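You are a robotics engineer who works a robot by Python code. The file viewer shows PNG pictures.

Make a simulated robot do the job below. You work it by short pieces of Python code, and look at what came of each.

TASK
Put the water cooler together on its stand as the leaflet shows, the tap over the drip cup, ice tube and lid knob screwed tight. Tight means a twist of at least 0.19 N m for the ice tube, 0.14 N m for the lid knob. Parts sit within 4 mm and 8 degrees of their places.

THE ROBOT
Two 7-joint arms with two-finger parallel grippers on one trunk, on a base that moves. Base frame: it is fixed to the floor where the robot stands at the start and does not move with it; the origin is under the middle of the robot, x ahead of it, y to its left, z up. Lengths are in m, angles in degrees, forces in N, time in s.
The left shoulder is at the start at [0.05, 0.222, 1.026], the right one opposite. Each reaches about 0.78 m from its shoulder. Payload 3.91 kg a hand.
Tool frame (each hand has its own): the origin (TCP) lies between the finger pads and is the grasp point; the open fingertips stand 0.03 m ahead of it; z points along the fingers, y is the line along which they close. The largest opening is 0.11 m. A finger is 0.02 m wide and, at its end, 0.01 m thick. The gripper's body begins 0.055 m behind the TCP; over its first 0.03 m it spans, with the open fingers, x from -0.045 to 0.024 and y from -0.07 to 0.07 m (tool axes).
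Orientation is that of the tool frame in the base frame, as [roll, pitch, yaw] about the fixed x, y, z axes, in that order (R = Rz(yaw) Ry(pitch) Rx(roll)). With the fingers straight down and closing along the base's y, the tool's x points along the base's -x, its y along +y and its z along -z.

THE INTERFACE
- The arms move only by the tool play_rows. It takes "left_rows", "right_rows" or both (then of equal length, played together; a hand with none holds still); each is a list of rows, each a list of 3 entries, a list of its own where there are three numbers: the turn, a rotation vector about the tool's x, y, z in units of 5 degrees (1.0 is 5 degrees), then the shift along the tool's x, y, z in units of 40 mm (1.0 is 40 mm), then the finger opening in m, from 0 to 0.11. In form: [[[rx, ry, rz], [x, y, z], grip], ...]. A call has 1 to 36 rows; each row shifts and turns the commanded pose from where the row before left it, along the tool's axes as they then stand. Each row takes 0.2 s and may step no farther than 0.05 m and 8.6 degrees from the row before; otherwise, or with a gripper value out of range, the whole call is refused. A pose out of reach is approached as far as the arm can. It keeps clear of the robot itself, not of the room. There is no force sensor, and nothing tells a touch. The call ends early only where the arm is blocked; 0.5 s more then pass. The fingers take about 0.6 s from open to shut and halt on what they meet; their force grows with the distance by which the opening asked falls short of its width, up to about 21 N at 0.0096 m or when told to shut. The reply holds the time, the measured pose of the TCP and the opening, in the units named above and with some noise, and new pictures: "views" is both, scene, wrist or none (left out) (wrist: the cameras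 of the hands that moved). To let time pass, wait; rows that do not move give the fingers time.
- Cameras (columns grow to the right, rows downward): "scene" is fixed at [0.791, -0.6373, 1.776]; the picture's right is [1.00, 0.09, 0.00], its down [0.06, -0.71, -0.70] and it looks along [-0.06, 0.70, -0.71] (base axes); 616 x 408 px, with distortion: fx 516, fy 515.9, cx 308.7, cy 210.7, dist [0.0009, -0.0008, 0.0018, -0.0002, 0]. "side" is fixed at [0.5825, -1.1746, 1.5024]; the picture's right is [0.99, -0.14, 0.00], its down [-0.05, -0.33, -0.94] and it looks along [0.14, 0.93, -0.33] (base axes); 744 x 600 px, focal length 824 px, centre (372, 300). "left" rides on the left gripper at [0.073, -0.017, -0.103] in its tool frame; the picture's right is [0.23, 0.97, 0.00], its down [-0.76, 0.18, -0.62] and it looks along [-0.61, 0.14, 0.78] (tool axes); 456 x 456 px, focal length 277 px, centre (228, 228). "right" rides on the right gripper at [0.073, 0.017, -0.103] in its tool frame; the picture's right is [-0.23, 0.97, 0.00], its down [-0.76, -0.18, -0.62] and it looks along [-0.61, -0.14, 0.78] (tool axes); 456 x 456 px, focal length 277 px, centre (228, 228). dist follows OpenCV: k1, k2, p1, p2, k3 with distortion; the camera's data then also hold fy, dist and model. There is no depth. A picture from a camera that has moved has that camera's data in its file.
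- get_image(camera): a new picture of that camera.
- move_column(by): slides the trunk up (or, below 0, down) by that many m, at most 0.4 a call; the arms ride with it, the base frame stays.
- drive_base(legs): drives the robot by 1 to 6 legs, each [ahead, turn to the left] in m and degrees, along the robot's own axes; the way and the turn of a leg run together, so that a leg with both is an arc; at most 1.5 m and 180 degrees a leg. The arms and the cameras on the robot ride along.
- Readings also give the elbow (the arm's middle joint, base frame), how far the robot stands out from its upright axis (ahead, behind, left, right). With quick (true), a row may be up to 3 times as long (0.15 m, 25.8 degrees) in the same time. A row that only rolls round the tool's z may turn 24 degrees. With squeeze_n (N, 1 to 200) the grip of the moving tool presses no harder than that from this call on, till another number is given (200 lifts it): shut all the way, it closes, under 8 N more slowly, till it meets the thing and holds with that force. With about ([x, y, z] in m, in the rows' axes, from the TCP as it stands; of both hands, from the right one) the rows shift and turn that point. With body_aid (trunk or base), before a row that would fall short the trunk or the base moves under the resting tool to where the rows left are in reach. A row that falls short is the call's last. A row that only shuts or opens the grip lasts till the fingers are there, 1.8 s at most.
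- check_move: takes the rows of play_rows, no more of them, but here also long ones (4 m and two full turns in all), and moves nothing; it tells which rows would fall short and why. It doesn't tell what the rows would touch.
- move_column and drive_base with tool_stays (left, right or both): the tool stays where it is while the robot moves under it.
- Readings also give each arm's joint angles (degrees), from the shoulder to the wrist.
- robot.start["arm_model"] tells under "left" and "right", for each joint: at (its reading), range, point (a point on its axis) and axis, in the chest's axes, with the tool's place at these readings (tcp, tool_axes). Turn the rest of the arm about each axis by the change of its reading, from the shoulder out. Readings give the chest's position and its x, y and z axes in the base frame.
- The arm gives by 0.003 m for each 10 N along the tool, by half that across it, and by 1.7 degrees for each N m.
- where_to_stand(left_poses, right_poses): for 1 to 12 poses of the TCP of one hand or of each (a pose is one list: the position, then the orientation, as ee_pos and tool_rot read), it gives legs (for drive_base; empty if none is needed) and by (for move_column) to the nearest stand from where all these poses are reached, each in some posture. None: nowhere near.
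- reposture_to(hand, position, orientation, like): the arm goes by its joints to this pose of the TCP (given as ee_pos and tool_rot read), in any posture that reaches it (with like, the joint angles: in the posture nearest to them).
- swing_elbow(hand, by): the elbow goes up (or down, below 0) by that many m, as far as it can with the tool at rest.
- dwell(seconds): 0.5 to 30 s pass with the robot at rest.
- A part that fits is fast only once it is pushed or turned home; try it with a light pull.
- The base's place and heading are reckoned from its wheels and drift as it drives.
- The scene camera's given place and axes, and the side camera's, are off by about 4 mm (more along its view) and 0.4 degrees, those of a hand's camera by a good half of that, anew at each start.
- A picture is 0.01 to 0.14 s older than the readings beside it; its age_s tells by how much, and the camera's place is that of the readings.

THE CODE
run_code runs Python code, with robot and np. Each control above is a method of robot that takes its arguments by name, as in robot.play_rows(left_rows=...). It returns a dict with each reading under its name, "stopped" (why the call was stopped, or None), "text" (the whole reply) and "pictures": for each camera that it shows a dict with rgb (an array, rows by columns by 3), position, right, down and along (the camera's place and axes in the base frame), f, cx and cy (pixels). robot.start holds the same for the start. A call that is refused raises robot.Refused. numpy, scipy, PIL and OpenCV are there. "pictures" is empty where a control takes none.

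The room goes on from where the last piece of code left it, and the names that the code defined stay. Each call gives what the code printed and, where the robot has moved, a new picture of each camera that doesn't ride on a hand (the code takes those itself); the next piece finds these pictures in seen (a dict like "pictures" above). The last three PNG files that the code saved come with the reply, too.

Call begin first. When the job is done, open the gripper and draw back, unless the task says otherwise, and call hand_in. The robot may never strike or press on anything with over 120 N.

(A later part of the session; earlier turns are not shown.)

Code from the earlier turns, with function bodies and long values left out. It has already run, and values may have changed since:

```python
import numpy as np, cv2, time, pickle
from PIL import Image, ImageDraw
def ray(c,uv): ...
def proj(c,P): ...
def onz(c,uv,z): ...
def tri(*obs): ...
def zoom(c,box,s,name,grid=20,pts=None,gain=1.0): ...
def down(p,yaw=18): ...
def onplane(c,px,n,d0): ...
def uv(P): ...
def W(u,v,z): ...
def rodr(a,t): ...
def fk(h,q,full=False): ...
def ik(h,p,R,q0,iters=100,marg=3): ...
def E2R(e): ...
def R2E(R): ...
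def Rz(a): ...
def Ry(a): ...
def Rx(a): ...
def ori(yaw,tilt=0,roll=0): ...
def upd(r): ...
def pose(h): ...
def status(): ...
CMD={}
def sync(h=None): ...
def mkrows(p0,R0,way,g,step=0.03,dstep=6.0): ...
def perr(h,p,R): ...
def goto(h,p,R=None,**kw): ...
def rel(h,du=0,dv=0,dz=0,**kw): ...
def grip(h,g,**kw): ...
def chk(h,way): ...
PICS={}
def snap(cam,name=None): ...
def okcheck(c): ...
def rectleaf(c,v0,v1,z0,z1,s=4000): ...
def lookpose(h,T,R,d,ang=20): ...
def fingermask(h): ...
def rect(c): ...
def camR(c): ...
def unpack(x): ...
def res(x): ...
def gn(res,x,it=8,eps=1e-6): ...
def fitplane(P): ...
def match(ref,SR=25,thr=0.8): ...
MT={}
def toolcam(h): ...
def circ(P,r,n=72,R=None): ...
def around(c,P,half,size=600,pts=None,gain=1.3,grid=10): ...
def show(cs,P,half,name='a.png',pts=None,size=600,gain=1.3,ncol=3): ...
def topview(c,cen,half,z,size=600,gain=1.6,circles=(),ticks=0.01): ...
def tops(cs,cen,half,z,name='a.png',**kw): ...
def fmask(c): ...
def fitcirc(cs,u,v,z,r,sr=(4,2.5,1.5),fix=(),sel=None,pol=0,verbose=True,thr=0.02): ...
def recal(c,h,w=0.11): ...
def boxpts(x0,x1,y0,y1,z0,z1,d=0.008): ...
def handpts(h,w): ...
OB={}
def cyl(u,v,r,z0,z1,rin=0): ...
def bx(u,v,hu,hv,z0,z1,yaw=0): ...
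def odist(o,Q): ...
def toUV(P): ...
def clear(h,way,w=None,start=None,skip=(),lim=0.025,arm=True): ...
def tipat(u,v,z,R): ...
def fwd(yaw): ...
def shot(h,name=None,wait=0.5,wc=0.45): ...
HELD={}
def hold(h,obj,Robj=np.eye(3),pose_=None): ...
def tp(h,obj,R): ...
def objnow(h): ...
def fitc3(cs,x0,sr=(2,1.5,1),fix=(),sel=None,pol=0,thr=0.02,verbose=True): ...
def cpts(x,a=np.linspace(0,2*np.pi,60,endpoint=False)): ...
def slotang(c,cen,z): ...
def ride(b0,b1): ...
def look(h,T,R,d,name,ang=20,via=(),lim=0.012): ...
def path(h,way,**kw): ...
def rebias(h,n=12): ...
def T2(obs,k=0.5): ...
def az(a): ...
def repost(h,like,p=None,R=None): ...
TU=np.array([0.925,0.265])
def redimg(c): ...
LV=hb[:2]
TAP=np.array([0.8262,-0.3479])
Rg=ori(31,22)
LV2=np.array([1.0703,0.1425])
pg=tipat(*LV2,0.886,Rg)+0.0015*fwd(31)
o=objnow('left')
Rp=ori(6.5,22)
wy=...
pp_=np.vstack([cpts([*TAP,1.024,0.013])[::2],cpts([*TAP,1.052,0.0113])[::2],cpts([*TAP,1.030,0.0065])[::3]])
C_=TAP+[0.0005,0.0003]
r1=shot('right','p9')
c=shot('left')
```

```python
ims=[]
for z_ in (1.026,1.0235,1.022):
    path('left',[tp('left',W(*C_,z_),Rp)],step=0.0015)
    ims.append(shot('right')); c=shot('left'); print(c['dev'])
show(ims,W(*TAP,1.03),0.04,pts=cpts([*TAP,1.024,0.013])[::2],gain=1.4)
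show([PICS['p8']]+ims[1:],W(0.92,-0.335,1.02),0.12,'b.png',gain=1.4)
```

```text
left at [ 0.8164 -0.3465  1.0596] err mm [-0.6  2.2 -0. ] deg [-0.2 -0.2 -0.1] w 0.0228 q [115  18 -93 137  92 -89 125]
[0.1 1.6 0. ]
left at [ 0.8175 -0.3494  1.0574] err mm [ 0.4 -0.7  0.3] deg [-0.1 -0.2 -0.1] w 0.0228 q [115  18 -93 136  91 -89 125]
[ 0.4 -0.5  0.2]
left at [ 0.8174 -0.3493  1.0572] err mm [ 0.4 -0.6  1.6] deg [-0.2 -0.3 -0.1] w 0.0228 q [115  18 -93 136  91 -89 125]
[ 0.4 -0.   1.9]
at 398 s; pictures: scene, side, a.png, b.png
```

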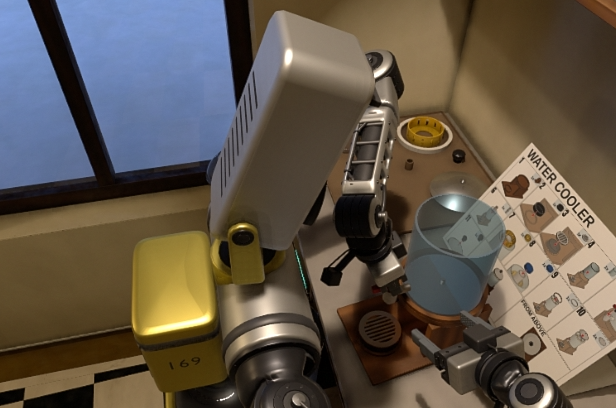

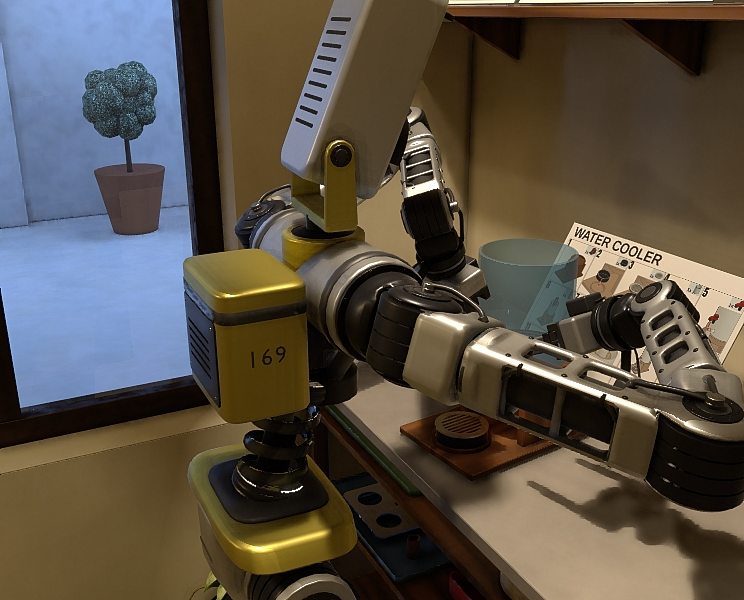

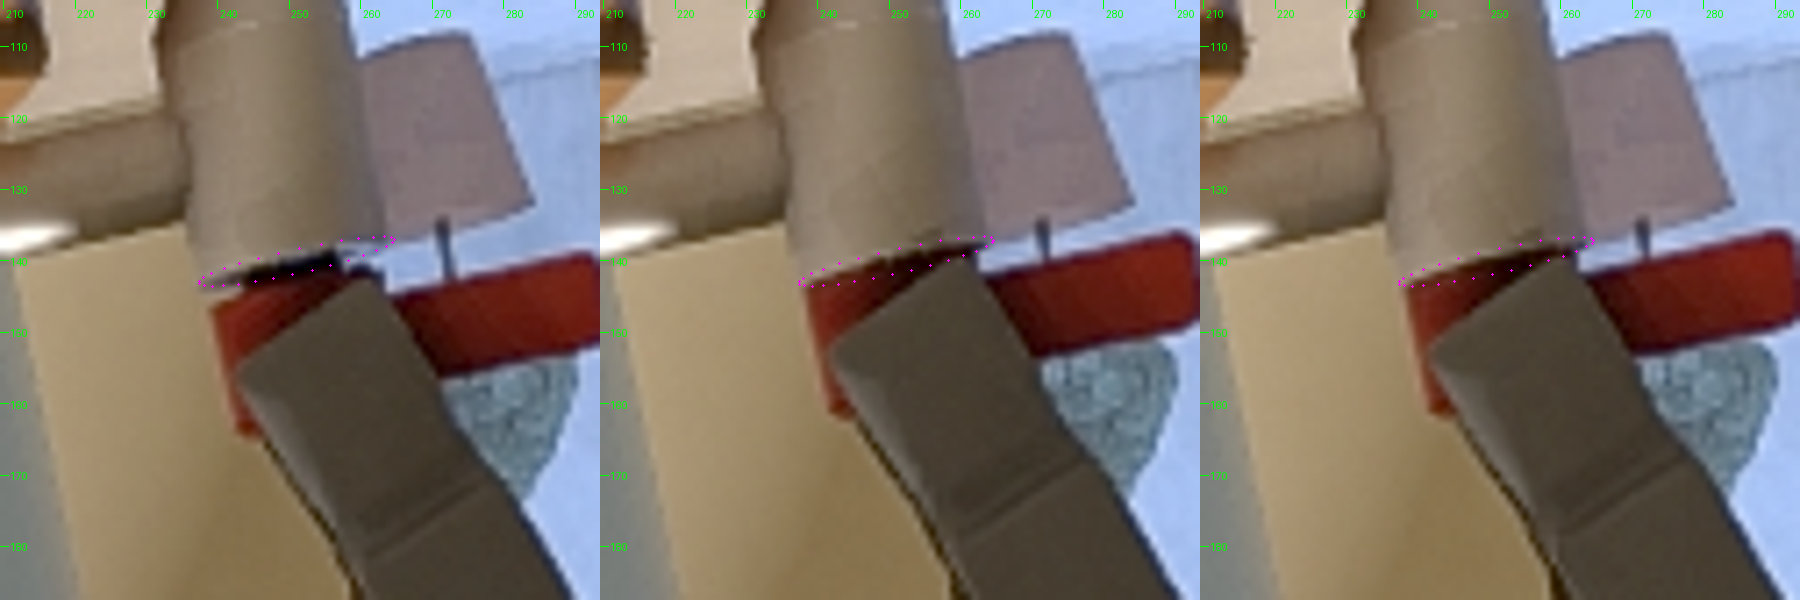

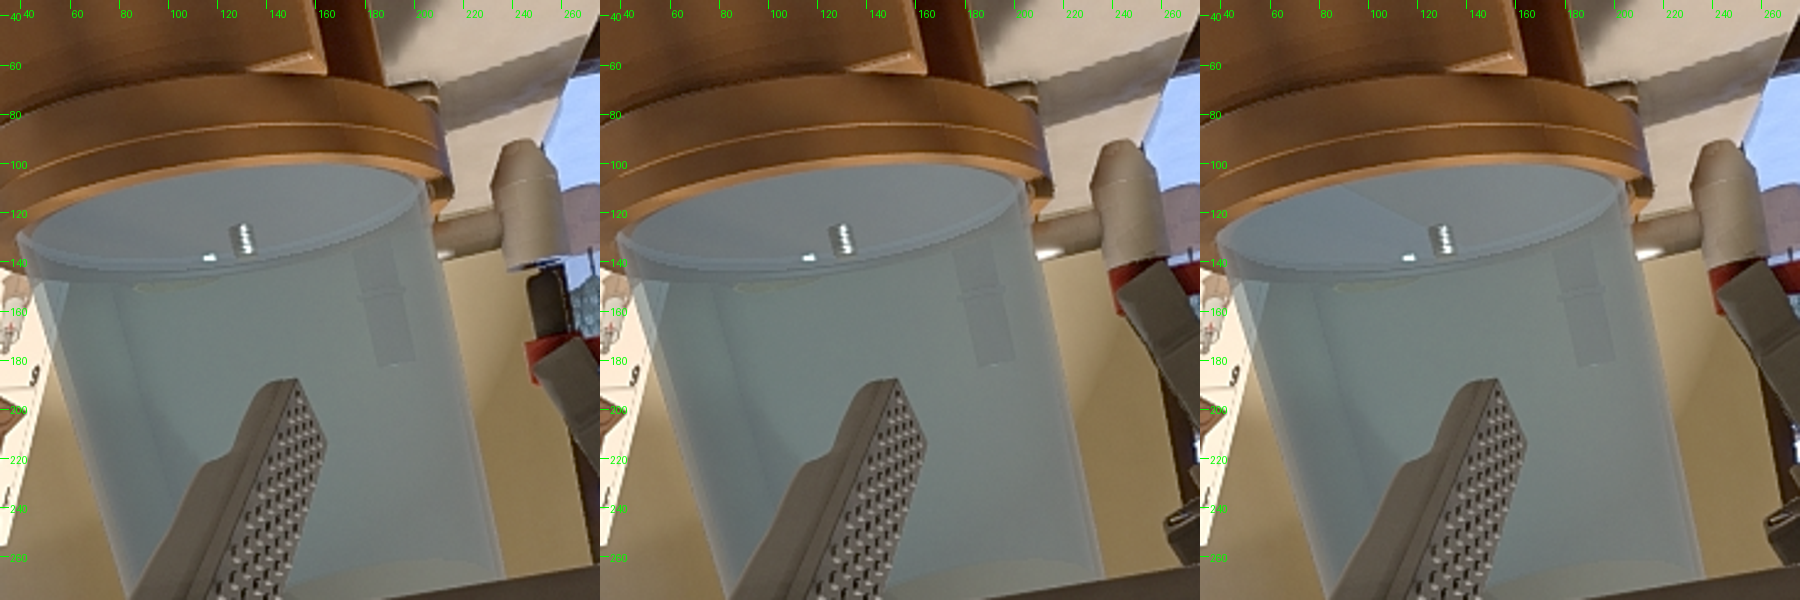

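```python
ims=[]
for z_ in (1.021,1.0235,1.026):
    path('left',[tp('left',W(*C_,z_),Rp)],step=0.001)
    ims.append(shot('right')); c=shot('left'); print(c['dev'])
show(ims,W(*TAP,1.02),0.04,gain=1.4)
```

```text
left at [ 0.8173 -0.3493  1.0572] err mm [ 0.3 -0.6  2.6] deg [-0.1 -0.3 -0.1] w 0.0228 q [115  17 -93 137  91 -89 126]
[ 0.2 -0.1  2.8]
left at [ 0.8171 -0.3494  1.0572] err mm [ 0.1 -0.7  0.1] deg [-0.  -0.1 -0.1] w 0.0228 q [115  17 -93 137  91 -89 125]
[ 0.3 -0.1  0.4]
left at [ 0.8166 -0.3484  1.0612] err mm [-0.4  0.3  1.6] deg [-0.1 -0.2 -0.2] w 0.0228 q [115  18 -93 136  92 -89 125]
[-0.6  0.9  1.2]
at 403 s; pictures: scene, side, a.png
```

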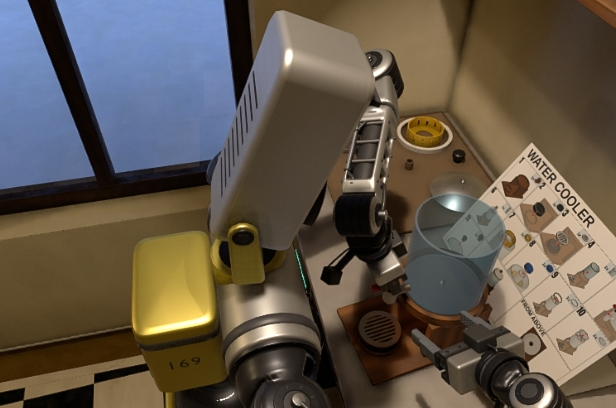

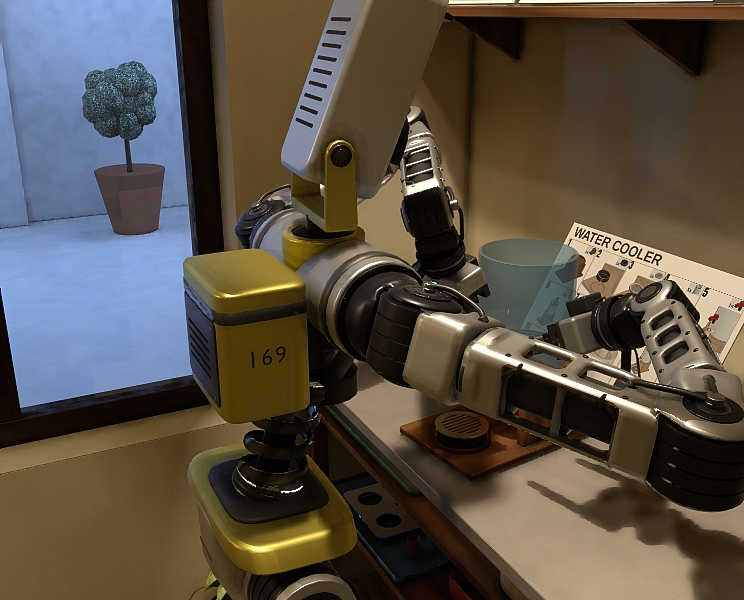

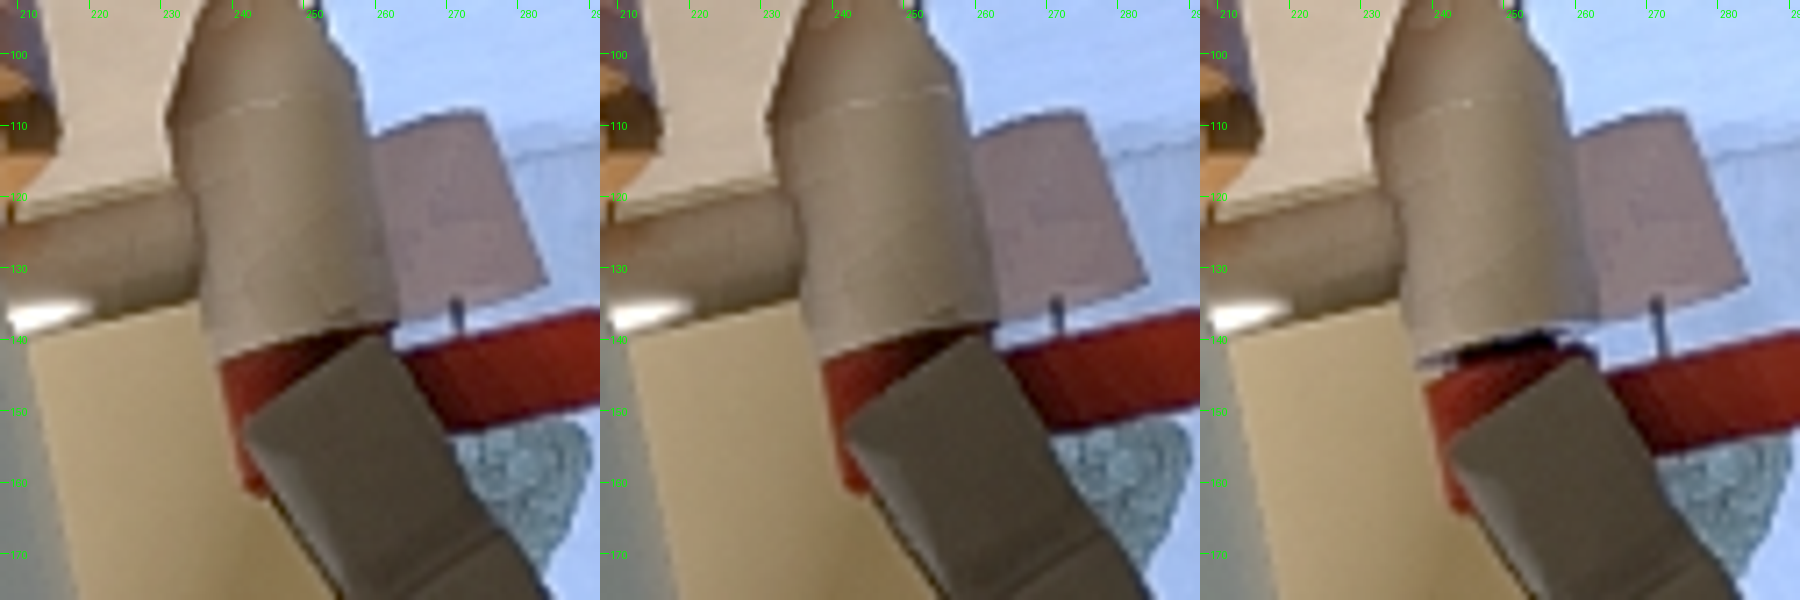

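```python
path('left',[tp('left',W(*C_,1.0222),Rp)],step=0.0015)
path('left',[tp('left',W(*C_,1.0232),Rp)],step=0.0015)
grip('left',0.03); grip('left',0.05)
r1=shot('right','p11')
path('left',[(CMD['left'][0]+W(-0.01,0,0.035),Rp)],step=0.01)
c=shot('left','p12'); r2=shot('right','p13')
show([r1,r2],W(*TAP,1.03),0.05,gain=1.4)
d_=[W(*(TAP+az(-172.8)*t),1.041) for t in np.arange(-0.11,0.05,0.004)]
im=topview(c,TAP,0.05,1.0405,size=800,circles=[(*(TAP+az(-172.8)*t),0.0001) for t in np.arange(-0.05,0.05,0.004)]); Image.fromarray(im).save('b.png')
OB['lever']=bx(*(TAP+az(-172.8)*0.013),0.026,0.012,1.024,1.043,7.2)
```

```text
left at [ 0.8156 -0.3478  1.0571] err mm [-1.5  0.9  1.3] deg [-0.  -0.1 -0.1] w 0.0228 q [115  17 -93 137  91 -89 126]
left at [ 0.8158 -0.3479  1.0571] err mm [-1.3  0.8  0.3] deg [-0.1 -0.  -0.1] w 0.0228 q [115  17 -93 137  91 -89 125]
left width 0.0297
left width 0.0497
left at [ 0.8068 -0.3495  1.0924] err mm [-0.2 -0.8  0.6] deg [-0.1 -0.  -0.1] w 0.0497 q [118  18 -87 136  99 -91 124]
at 408 s; pictures: scene, side, a.png, b.png
```

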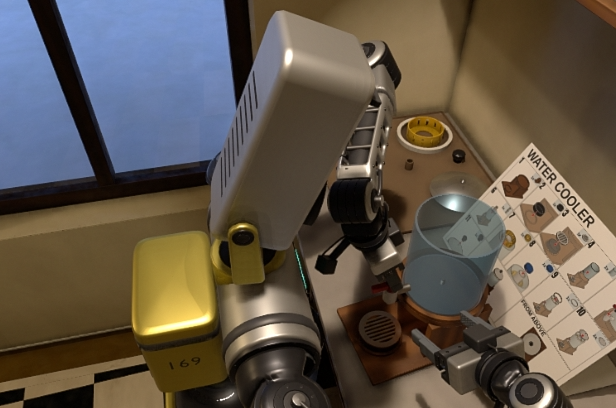

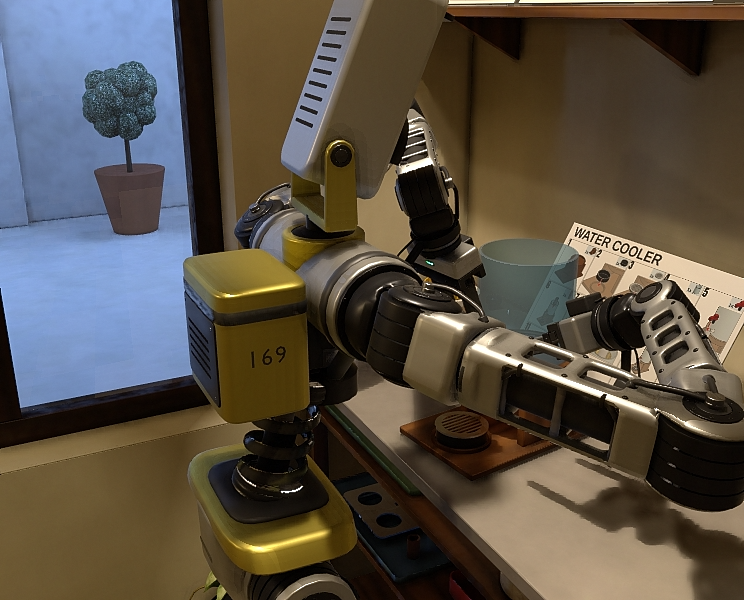

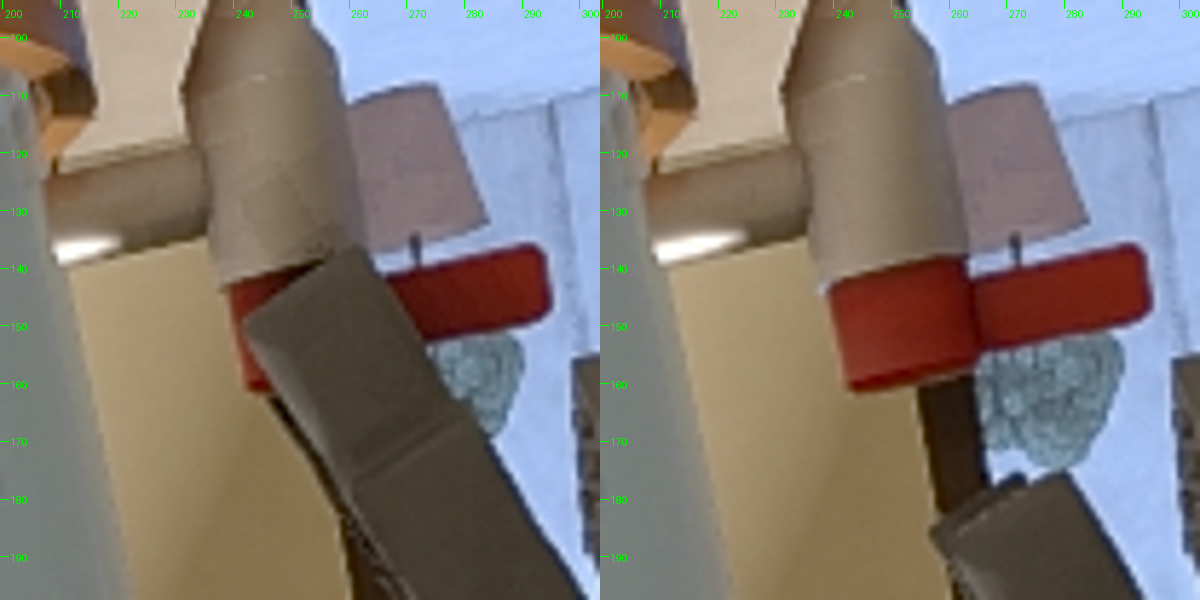

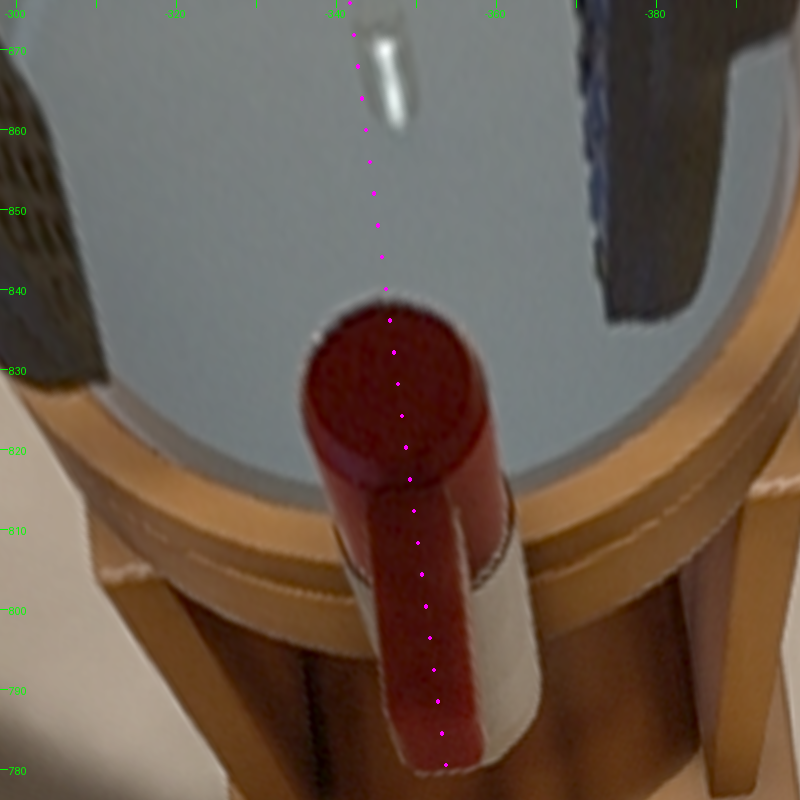

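```python
wy=[(W(0.815,-0.33,1.15),Rp),(W(0.87,-0.3,1.23),ori(0,10))]
clear('left',wy); path('left',wy)
r=upd(robot.move_column(by=0.055,tool_stays='both')); print([perr(h,*CMD[h]) for h in CMD]); status()
T=W(0.938,-0.333,1.05)
look('left',T,ori(10,0),0.33,'b1',ang=10)
look('left',T,ori(-70,0),0.33,'b2',ang=10)
look('left',T,ori(-160,0),0.33,'b3',ang=10)
look('left',T,ori(-60,10),0.33,'b4',ang=16)
B=['b1','b2','b3','b4']
rimo=fitc3(B,[0.938,-0.333,1.1495,0.075],pol=-1,fix='ab',sr=(3,2,1.5,1),thr=0.04)
rimi=fitc3(B,[rimo[0],rimo[1],rimo[2],0.0712],pol=1,fix='ab',sr=(1.5,1))
show(B,W(*rimo[:3]),0.09,pts=np.vstack([cpts(rimo),cpts(rimi)]),ncol=4,size=450)
show(B+['p6'],W(0.938,-0.333,0.99),0.015,'b.png',pts=np.vstack([cpts([rimo[0],rimo[1],0.995,0.004])[::4],cpts([rimo[0],rimo[1],0.984,0.004])[::4]]),size=500)
```

```text
clear mm: {'tank-fing': 9}
left at [ 0.8693 -0.2993  1.2311] err mm [-0.7  0.7  1.1] deg [ 0.  -0.  -0.1] w 0.0497 q [ 126   32  -80  110  120 -103   84]
[(array([-0.0004,  0.0005, -0.0013]), array([ 0.1248, -0.0642,  0.0175])), (array([-0.0003,  0.0017, -0.0007]), array([ 0.0666, -0.1241, -0.2649]))]
t 411.6 base uv [ 0.5384 -0.3889] hd -0.2 chest z 1.2294 out [0.41, 0.293, 0.431, 0.551]
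left uvz [ 0.8698 -0.2994  1.2287] z [ 0.175  0.002 -0.985] y [-0.     1.     0.002] w 0.0497 q [121.8, 33.8, -84.0, 117.4, 114.5, -97.3, 86.6] elb [ 0.808 -0.014  1.369]
right uvz [ 0.868  -0.4844  1.0736] z [-0.148  0.87  -0.469] y [-0.986 -0.169 -0.002] w 0.08 q [67.7, 66.3, -78.3, 122.0, 132.6, -49.7, -67.8] elb [ 0.714 -0.875  1.186]
clear mm: {}
left at [ 0.9489 -0.3126  1.2716] err mm [-1.6  0.9 -0.4] deg [ 0.  -0.  -0.1] w 0.0497 q [ 122   24  -88   87  119 -105   78]
clear mm: {}
left at [ 0.9587 -0.3413  1.2725] err mm [-0.7  0.6  0.5] deg [-0.1  0.2  0.1] w 0.0497 q [ 121   18  -88   81  118 -105   -2]
clear mm: {}
left at [ 0.9295 -0.3544  1.2732] err mm [ 0.5 -0.   1.2] deg [ 0.1 -0.1 -0.1] w 0.0497 q [ 121   18  -86   87  120 -104  -86]
clear mm: {}
left at [ 0.9248 -0.2763  1.2578] err mm [-0.5  0.7 -0. ] deg [-0.2 -0.1  0.2] w 0.0497 q [ 131   38 -100  104  124  -88    6]
circle uvzr [ 0.9375 -0.3328  1.1499  0.074 ] tilt deg [0. 0.] n [81, 77, 70, 83] mad 0.38
circle uvzr [ 0.9378 -0.3333  1.1507  0.0705] tilt deg [0. 0.] n [110, 113, 99, 112] mad 0.38
at 425 s; pictures: scene, side, a.png, b.png
```

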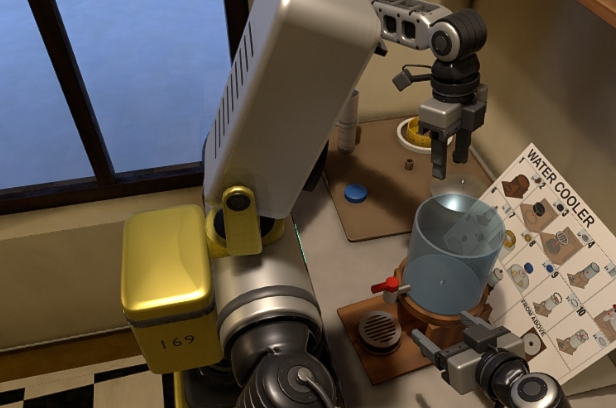

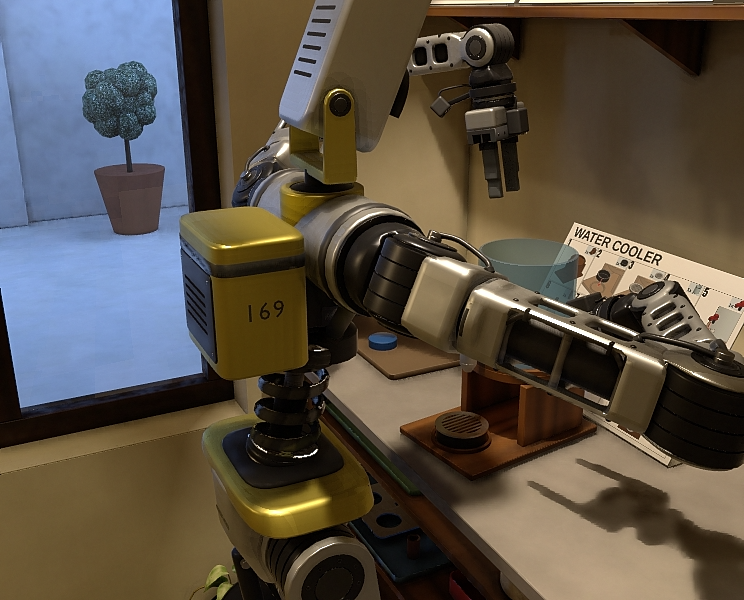

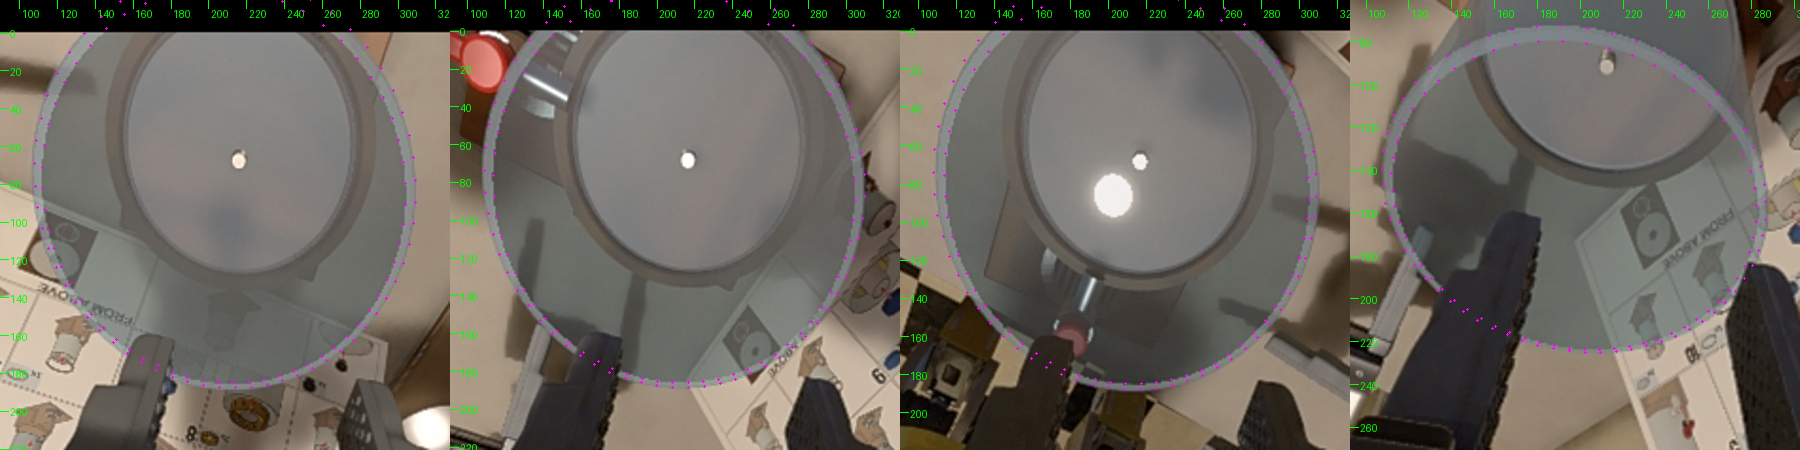

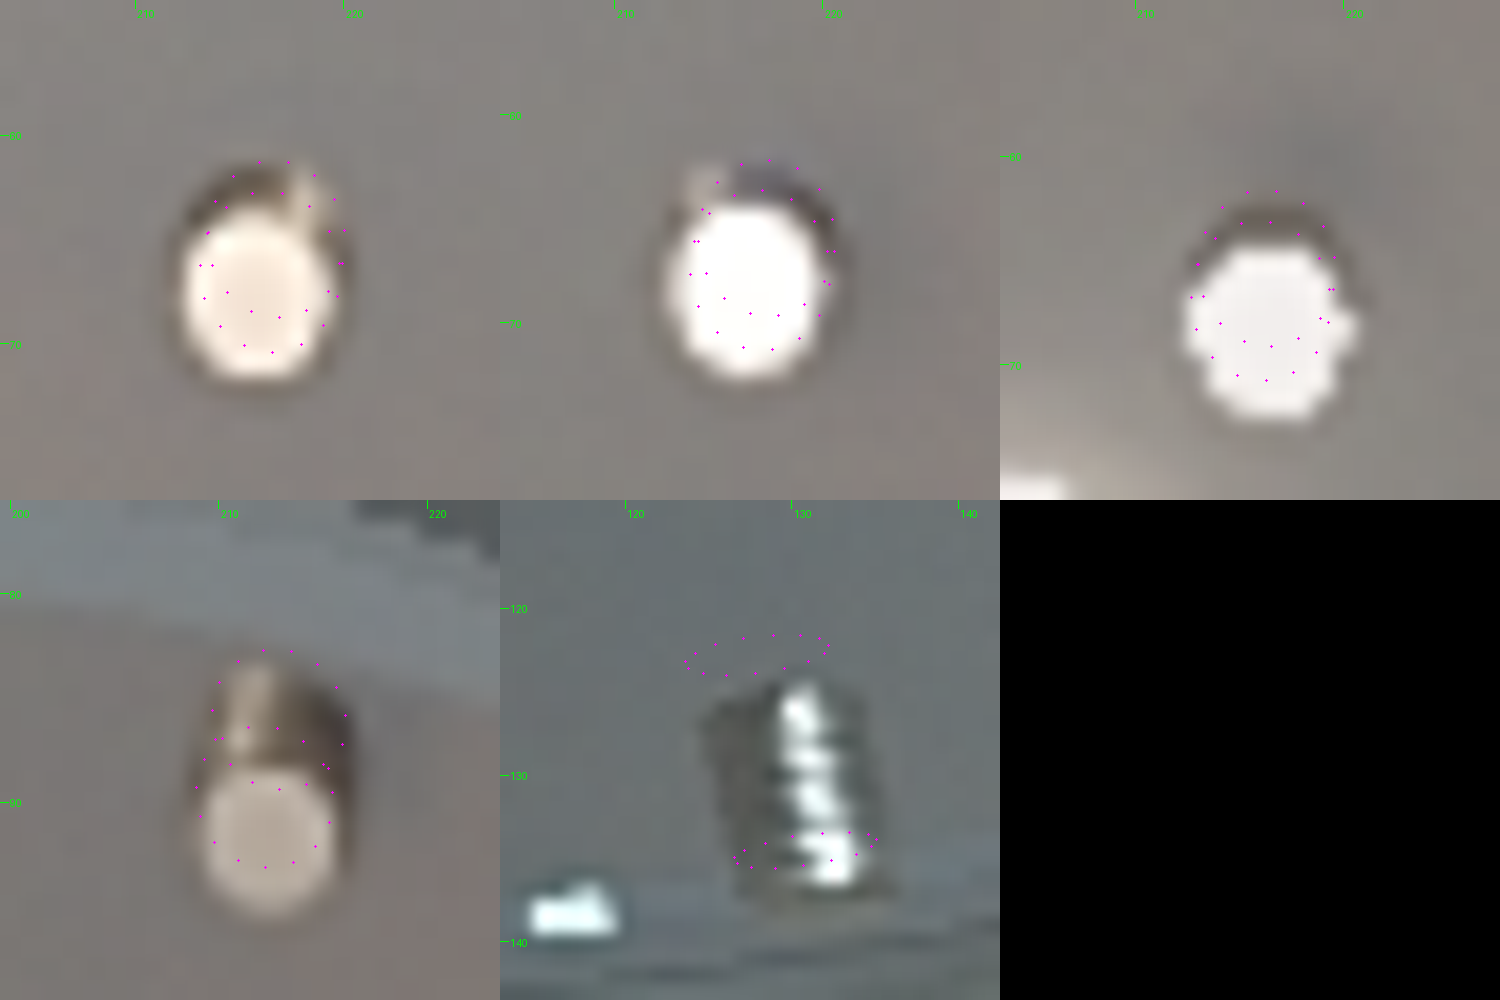

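```python
TC=np.array([0.9376,-0.3330]); OB['tank']=cyl(*TC,0.075,0.979,1.15,0.0708)
Rg=ori(45,0)
wy=[(W(0.93,-0.1,1.22),ori(0,0)),(W(0.92,0.15,1.14),Rg),(W(*TU,1.095),Rg)]
clear('left',wy); path('left',wy,g=0.08); rebias('left',10)
c=shot('left','u7'); print(c['dev'])
goto('left',W(*TU,1.085),ori(130,0)); c2=shot('left','u8'); print(c2['dev'])
goto('left',W(*TU,1.075),ori(45,0)); c3=shot('left','u9'); print(c3['dev'])
t1=fitc3([c,c2,c3],[*TU,1.0415,0.0243],fix='ab',sr=(2.5,1.5,1),sel=(-1,0.3))
t2=fitc3([c,c2,c3],[*TU,0.957,0.030],fix='ab',sr=(2.5,1.5,1),sel=(0,1))
show([c,c2,c3],W(*TU,1.0),0.05,pts=np.vstack([cpts(t1),cpts(t2)]))
```

```text
clear mm: {'tube-fing': 23}
left at [0.9224 0.2645 1.095 ] err mm [-2.6 -0.5 -0. ] deg [ 0.  -0.1  0.2] w 0.0797 q [ 122   76 -124   51   98  -92   19]
rebias left 10 [-0.89  0.37  0.21 -0.06 -0.03  0.06] sd [0.78 0.67 0.64 0.09 0.1  0.14]
[-1.4 -0.5 -0.7]
left at [0.9232 0.2663 1.0842] err mm [-1.8  1.3 -0.8] deg [-0.1  0.3  0. ] w 0.0797 q [ 117   76 -119   51   96  -92  104]
[-1.2  1.  -1.3]
left at [0.9242 0.2659 1.0739] err mm [-0.8  0.9 -1.1] deg [ 0.2 -0.1 -0.2] w 0.0797 q [ 112   77 -113   52   95  -91   19]
[-0.8  0.5 -1.2]
circle uvzr [0.926  0.2672 1.04   0.0249] tilt deg [0. 0.] n [90, 88, 96] mad 0.34
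circle uvzr [0.9261 0.2671 0.9557 0.0309] tilt deg [0. 0.] n [79, 80, 80] mad 0.25
at 439 s; pictures: scene, side, a.png
```

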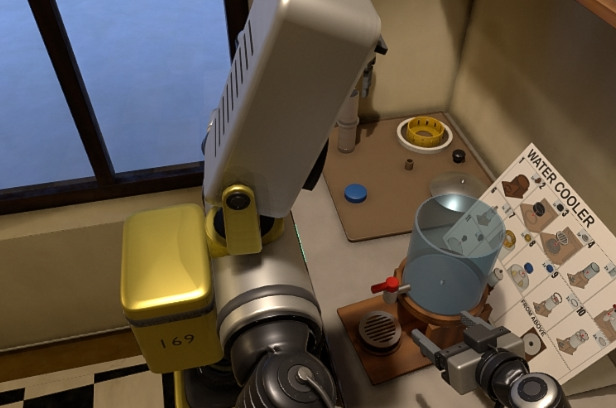

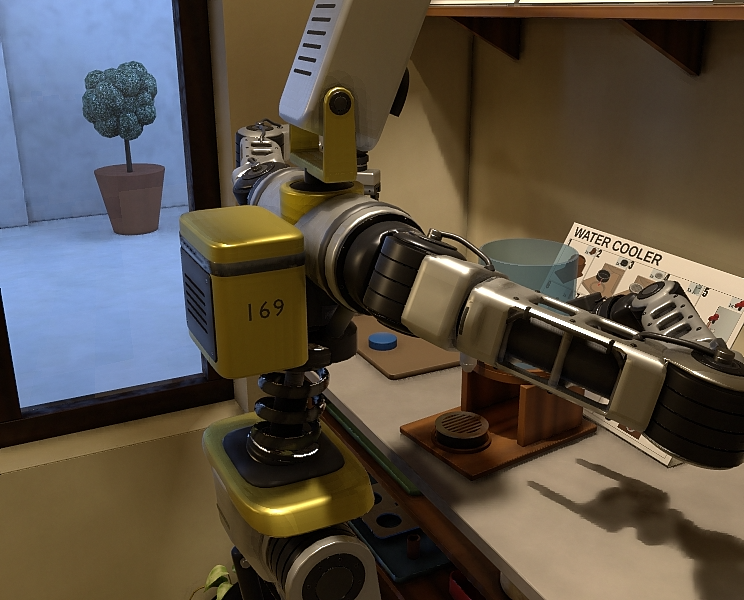

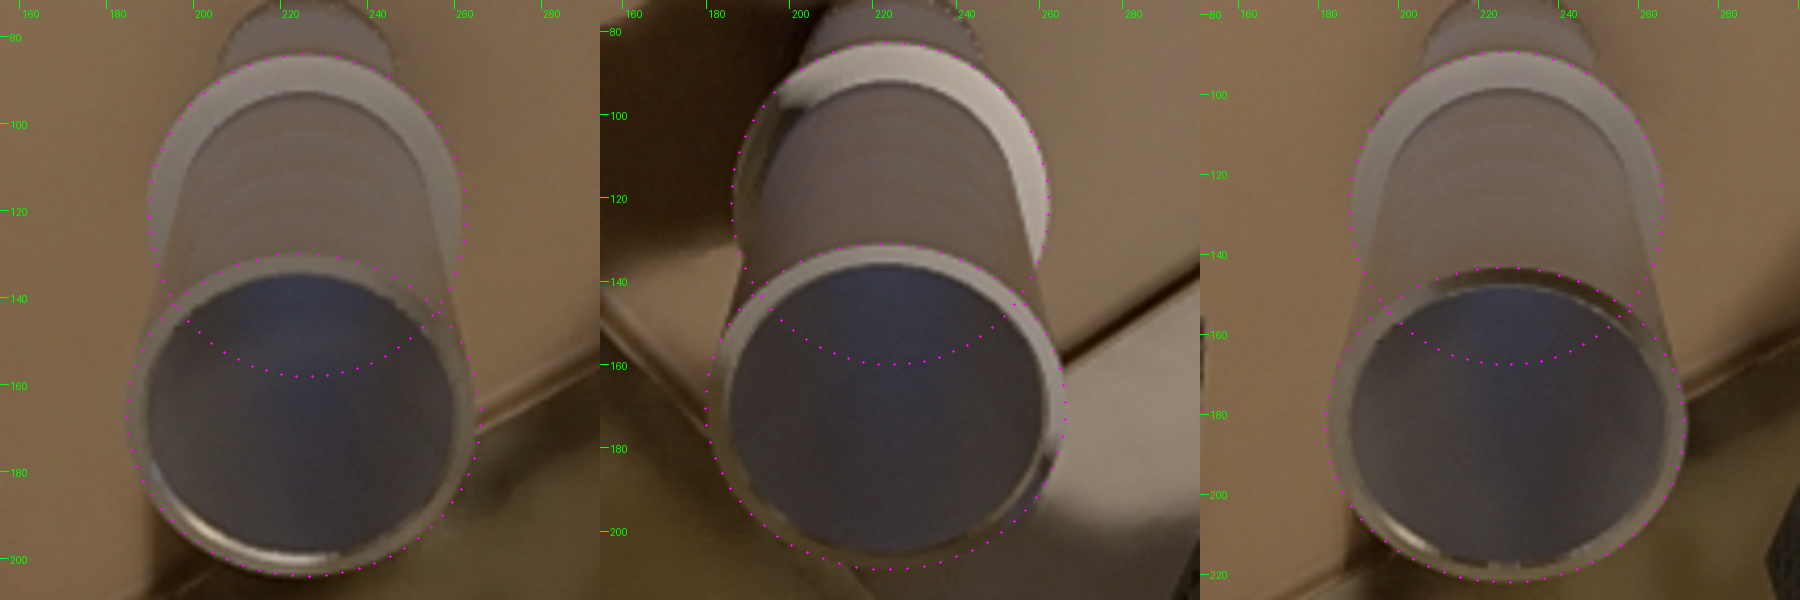

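```python
TU=np.array([0.9266,0.2669]); pg=W(*TU,1.022)
goto('left',pg,Rg,step=0.012); grip('left',0.056); grip('left',0.0,squeeze_n=200)
hold('left',W(*TU,0.8555))
rel('left',dz=0.04,step=0.01); del OB['tube'],OB['flange']
def inhand(c):
    """the same picture with the tool frame placed at the commanded pose"""
    c=dict(c); p,R=c['cmd']; Rk=R@MT[c['hand']][1]; c.update(tcp=p,R=R,position=p+R@MT[c['hand']][0],right=Rk[:,0],down=Rk[:,1],along=Rk[:,2]); return c
c=inhand(shot('left','u10'))
t1=fitc3([c],[*TU,1.080,0.0248],fix='rab',sr=(2.5,1.5,1))
t2=fitc3([c],[*TU,0.9957,0.0309],fix='zrab',sr=(2.5,1.5,1),sel=(0,1))
show([c],W(*TU,1.03),0.06,size=900,pts=np.vstack([cpts([*TU,1.080,0.0248]),cpts([*TU,0.9957,0.0309]),cpts([*TU,0.8955+0.01,0.0248])]))
```

```text
left at [0.9257 0.2686 1.021 ] err mm [-0.9  1.7 -1. ] deg [ 0.2 -0.1 -0. ] w 0.0797 q [ 103   76 -116   50  101  -82   18]
left width 0.0555
left width 0.0497
left at [0.9257 0.2668 1.0613] err mm [-0.9 -0.1 -0.7] deg [ 0.3 -0.1  0.1] w 0.0497 q [ 108   77 -113   51   96  -88   19]
circle uvzr [0.9262 0.2667 1.0797 0.0248] tilt deg [0. 0.] n [56] mad 0.13
circle uvzr [0.9259 0.2662 0.9957 0.0309] tilt deg [0. 0.] n [79] mad 0.14
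at 443 s; pictures: scene, side, a.png
```

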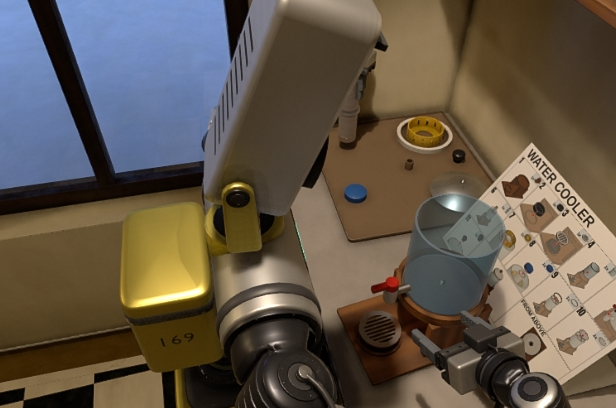

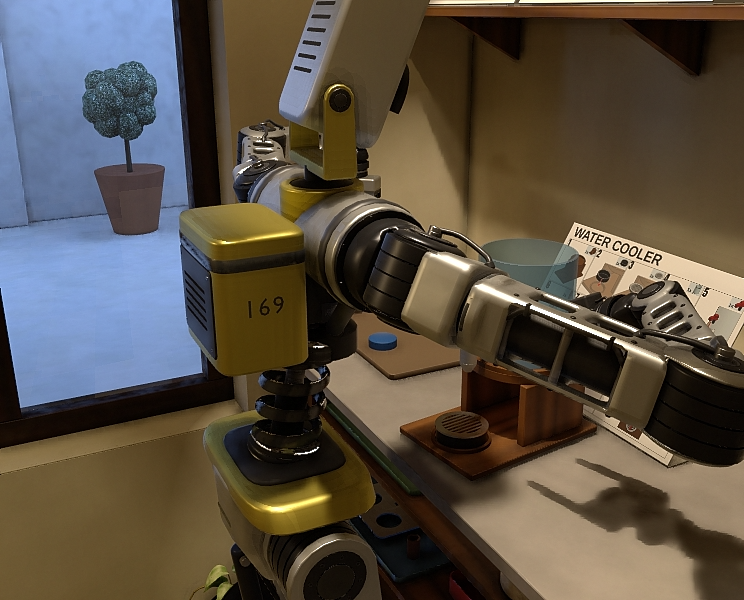

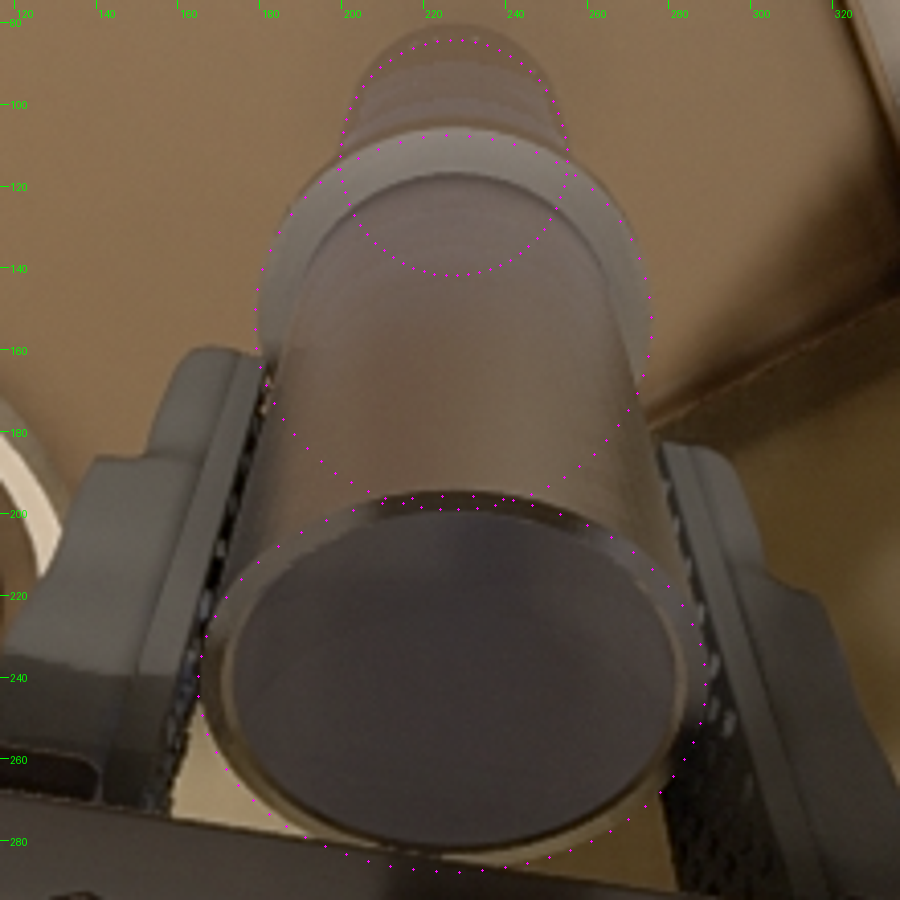

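```python
HELD['left']=(np.array([0.0006,0,0.1665]),np.eye(3))
Rp=ori(85,0)
wy=[tp('left',W(0.93,0.15,1.0),ori(50,0)),tp('left',W(0.93,-0.08,1.17),ori(70,0)),tp('left',W(0.93,-0.2,1.172),Rp),tp('left',W(*TC,1.172),Rp),tp('left',W(*TC,1.1),Rp)]
clear('left',wy,0.05); path('left',wy[:4],step=0.025); path('left',wy[4:],step=0.015)
look('right',W(*TC,1.02),ori(95,72),0.28,'r20',ang=22)
path('left',[tp('left',W(*TC,1.004),Rp)],step=0.012)
c=shot('left','u11'); r1=shot('right','r21'); print(c['dev'],r1['dev'])
pp_=np.vstack([cpts([*TC,0.998,0.0048])[::4],cpts([*TC,0.9865,0.0048])[::4],cpts([*TC,1.014,0.0248]),cpts([*TC,1.1,0.0309])])
a=around(PICS['r20'],W(*TC,1.06),0.09,900,gain=1.5); b=around(r1,W(*TC,1.01),0.04,900,pp_,gain=1.5); Image.fromarray(np.hstack([a,b])).save('a.png')
zoom(c,(0,0,456,300),3,'b.png',pts=proj(c,np.vstack([cpts([*TC,0.9877,0.0852]),cpts([*TC,1.014,0.0248]),cpts([*TC,1.15,0.074])])))
```

```text
clear mm: {}
left at [ 0.9368 -0.3333  1.338 ] err mm [-0.9 -0.9 -0.5] deg [ 0.1  0.  -0.1] w 0.0497 q [ 142   16 -110   77  139 -100  142]
left at [ 0.9368 -0.3329  1.265 ] err mm [-0.9 -0.5 -1.5] deg [ 0.1 -0.1 -0.1] w 0.0497 q [ 139   19 -112   90  135  -89  146]
clear mm: {}
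right at [ 0.9685 -0.4898  1.0385] err mm [ 0.1 -0.1  0.4] deg [0.1 0.1 0.4] w 0.08 q [ 58  53 -74  94 144 -55 -87]
left at [ 0.937  -0.3329  1.1707] err mm [-0.7 -0.5  0.2] deg [ 0.1 -0.1 -0.1] w 0.0497 q [ 132   20 -117  100  128  -76  151]
[-0.4 -0.1 -0.7] [ 0.3 -1.2  0.3]
at 456 s; pictures: scene, side, a.png, b.png
```

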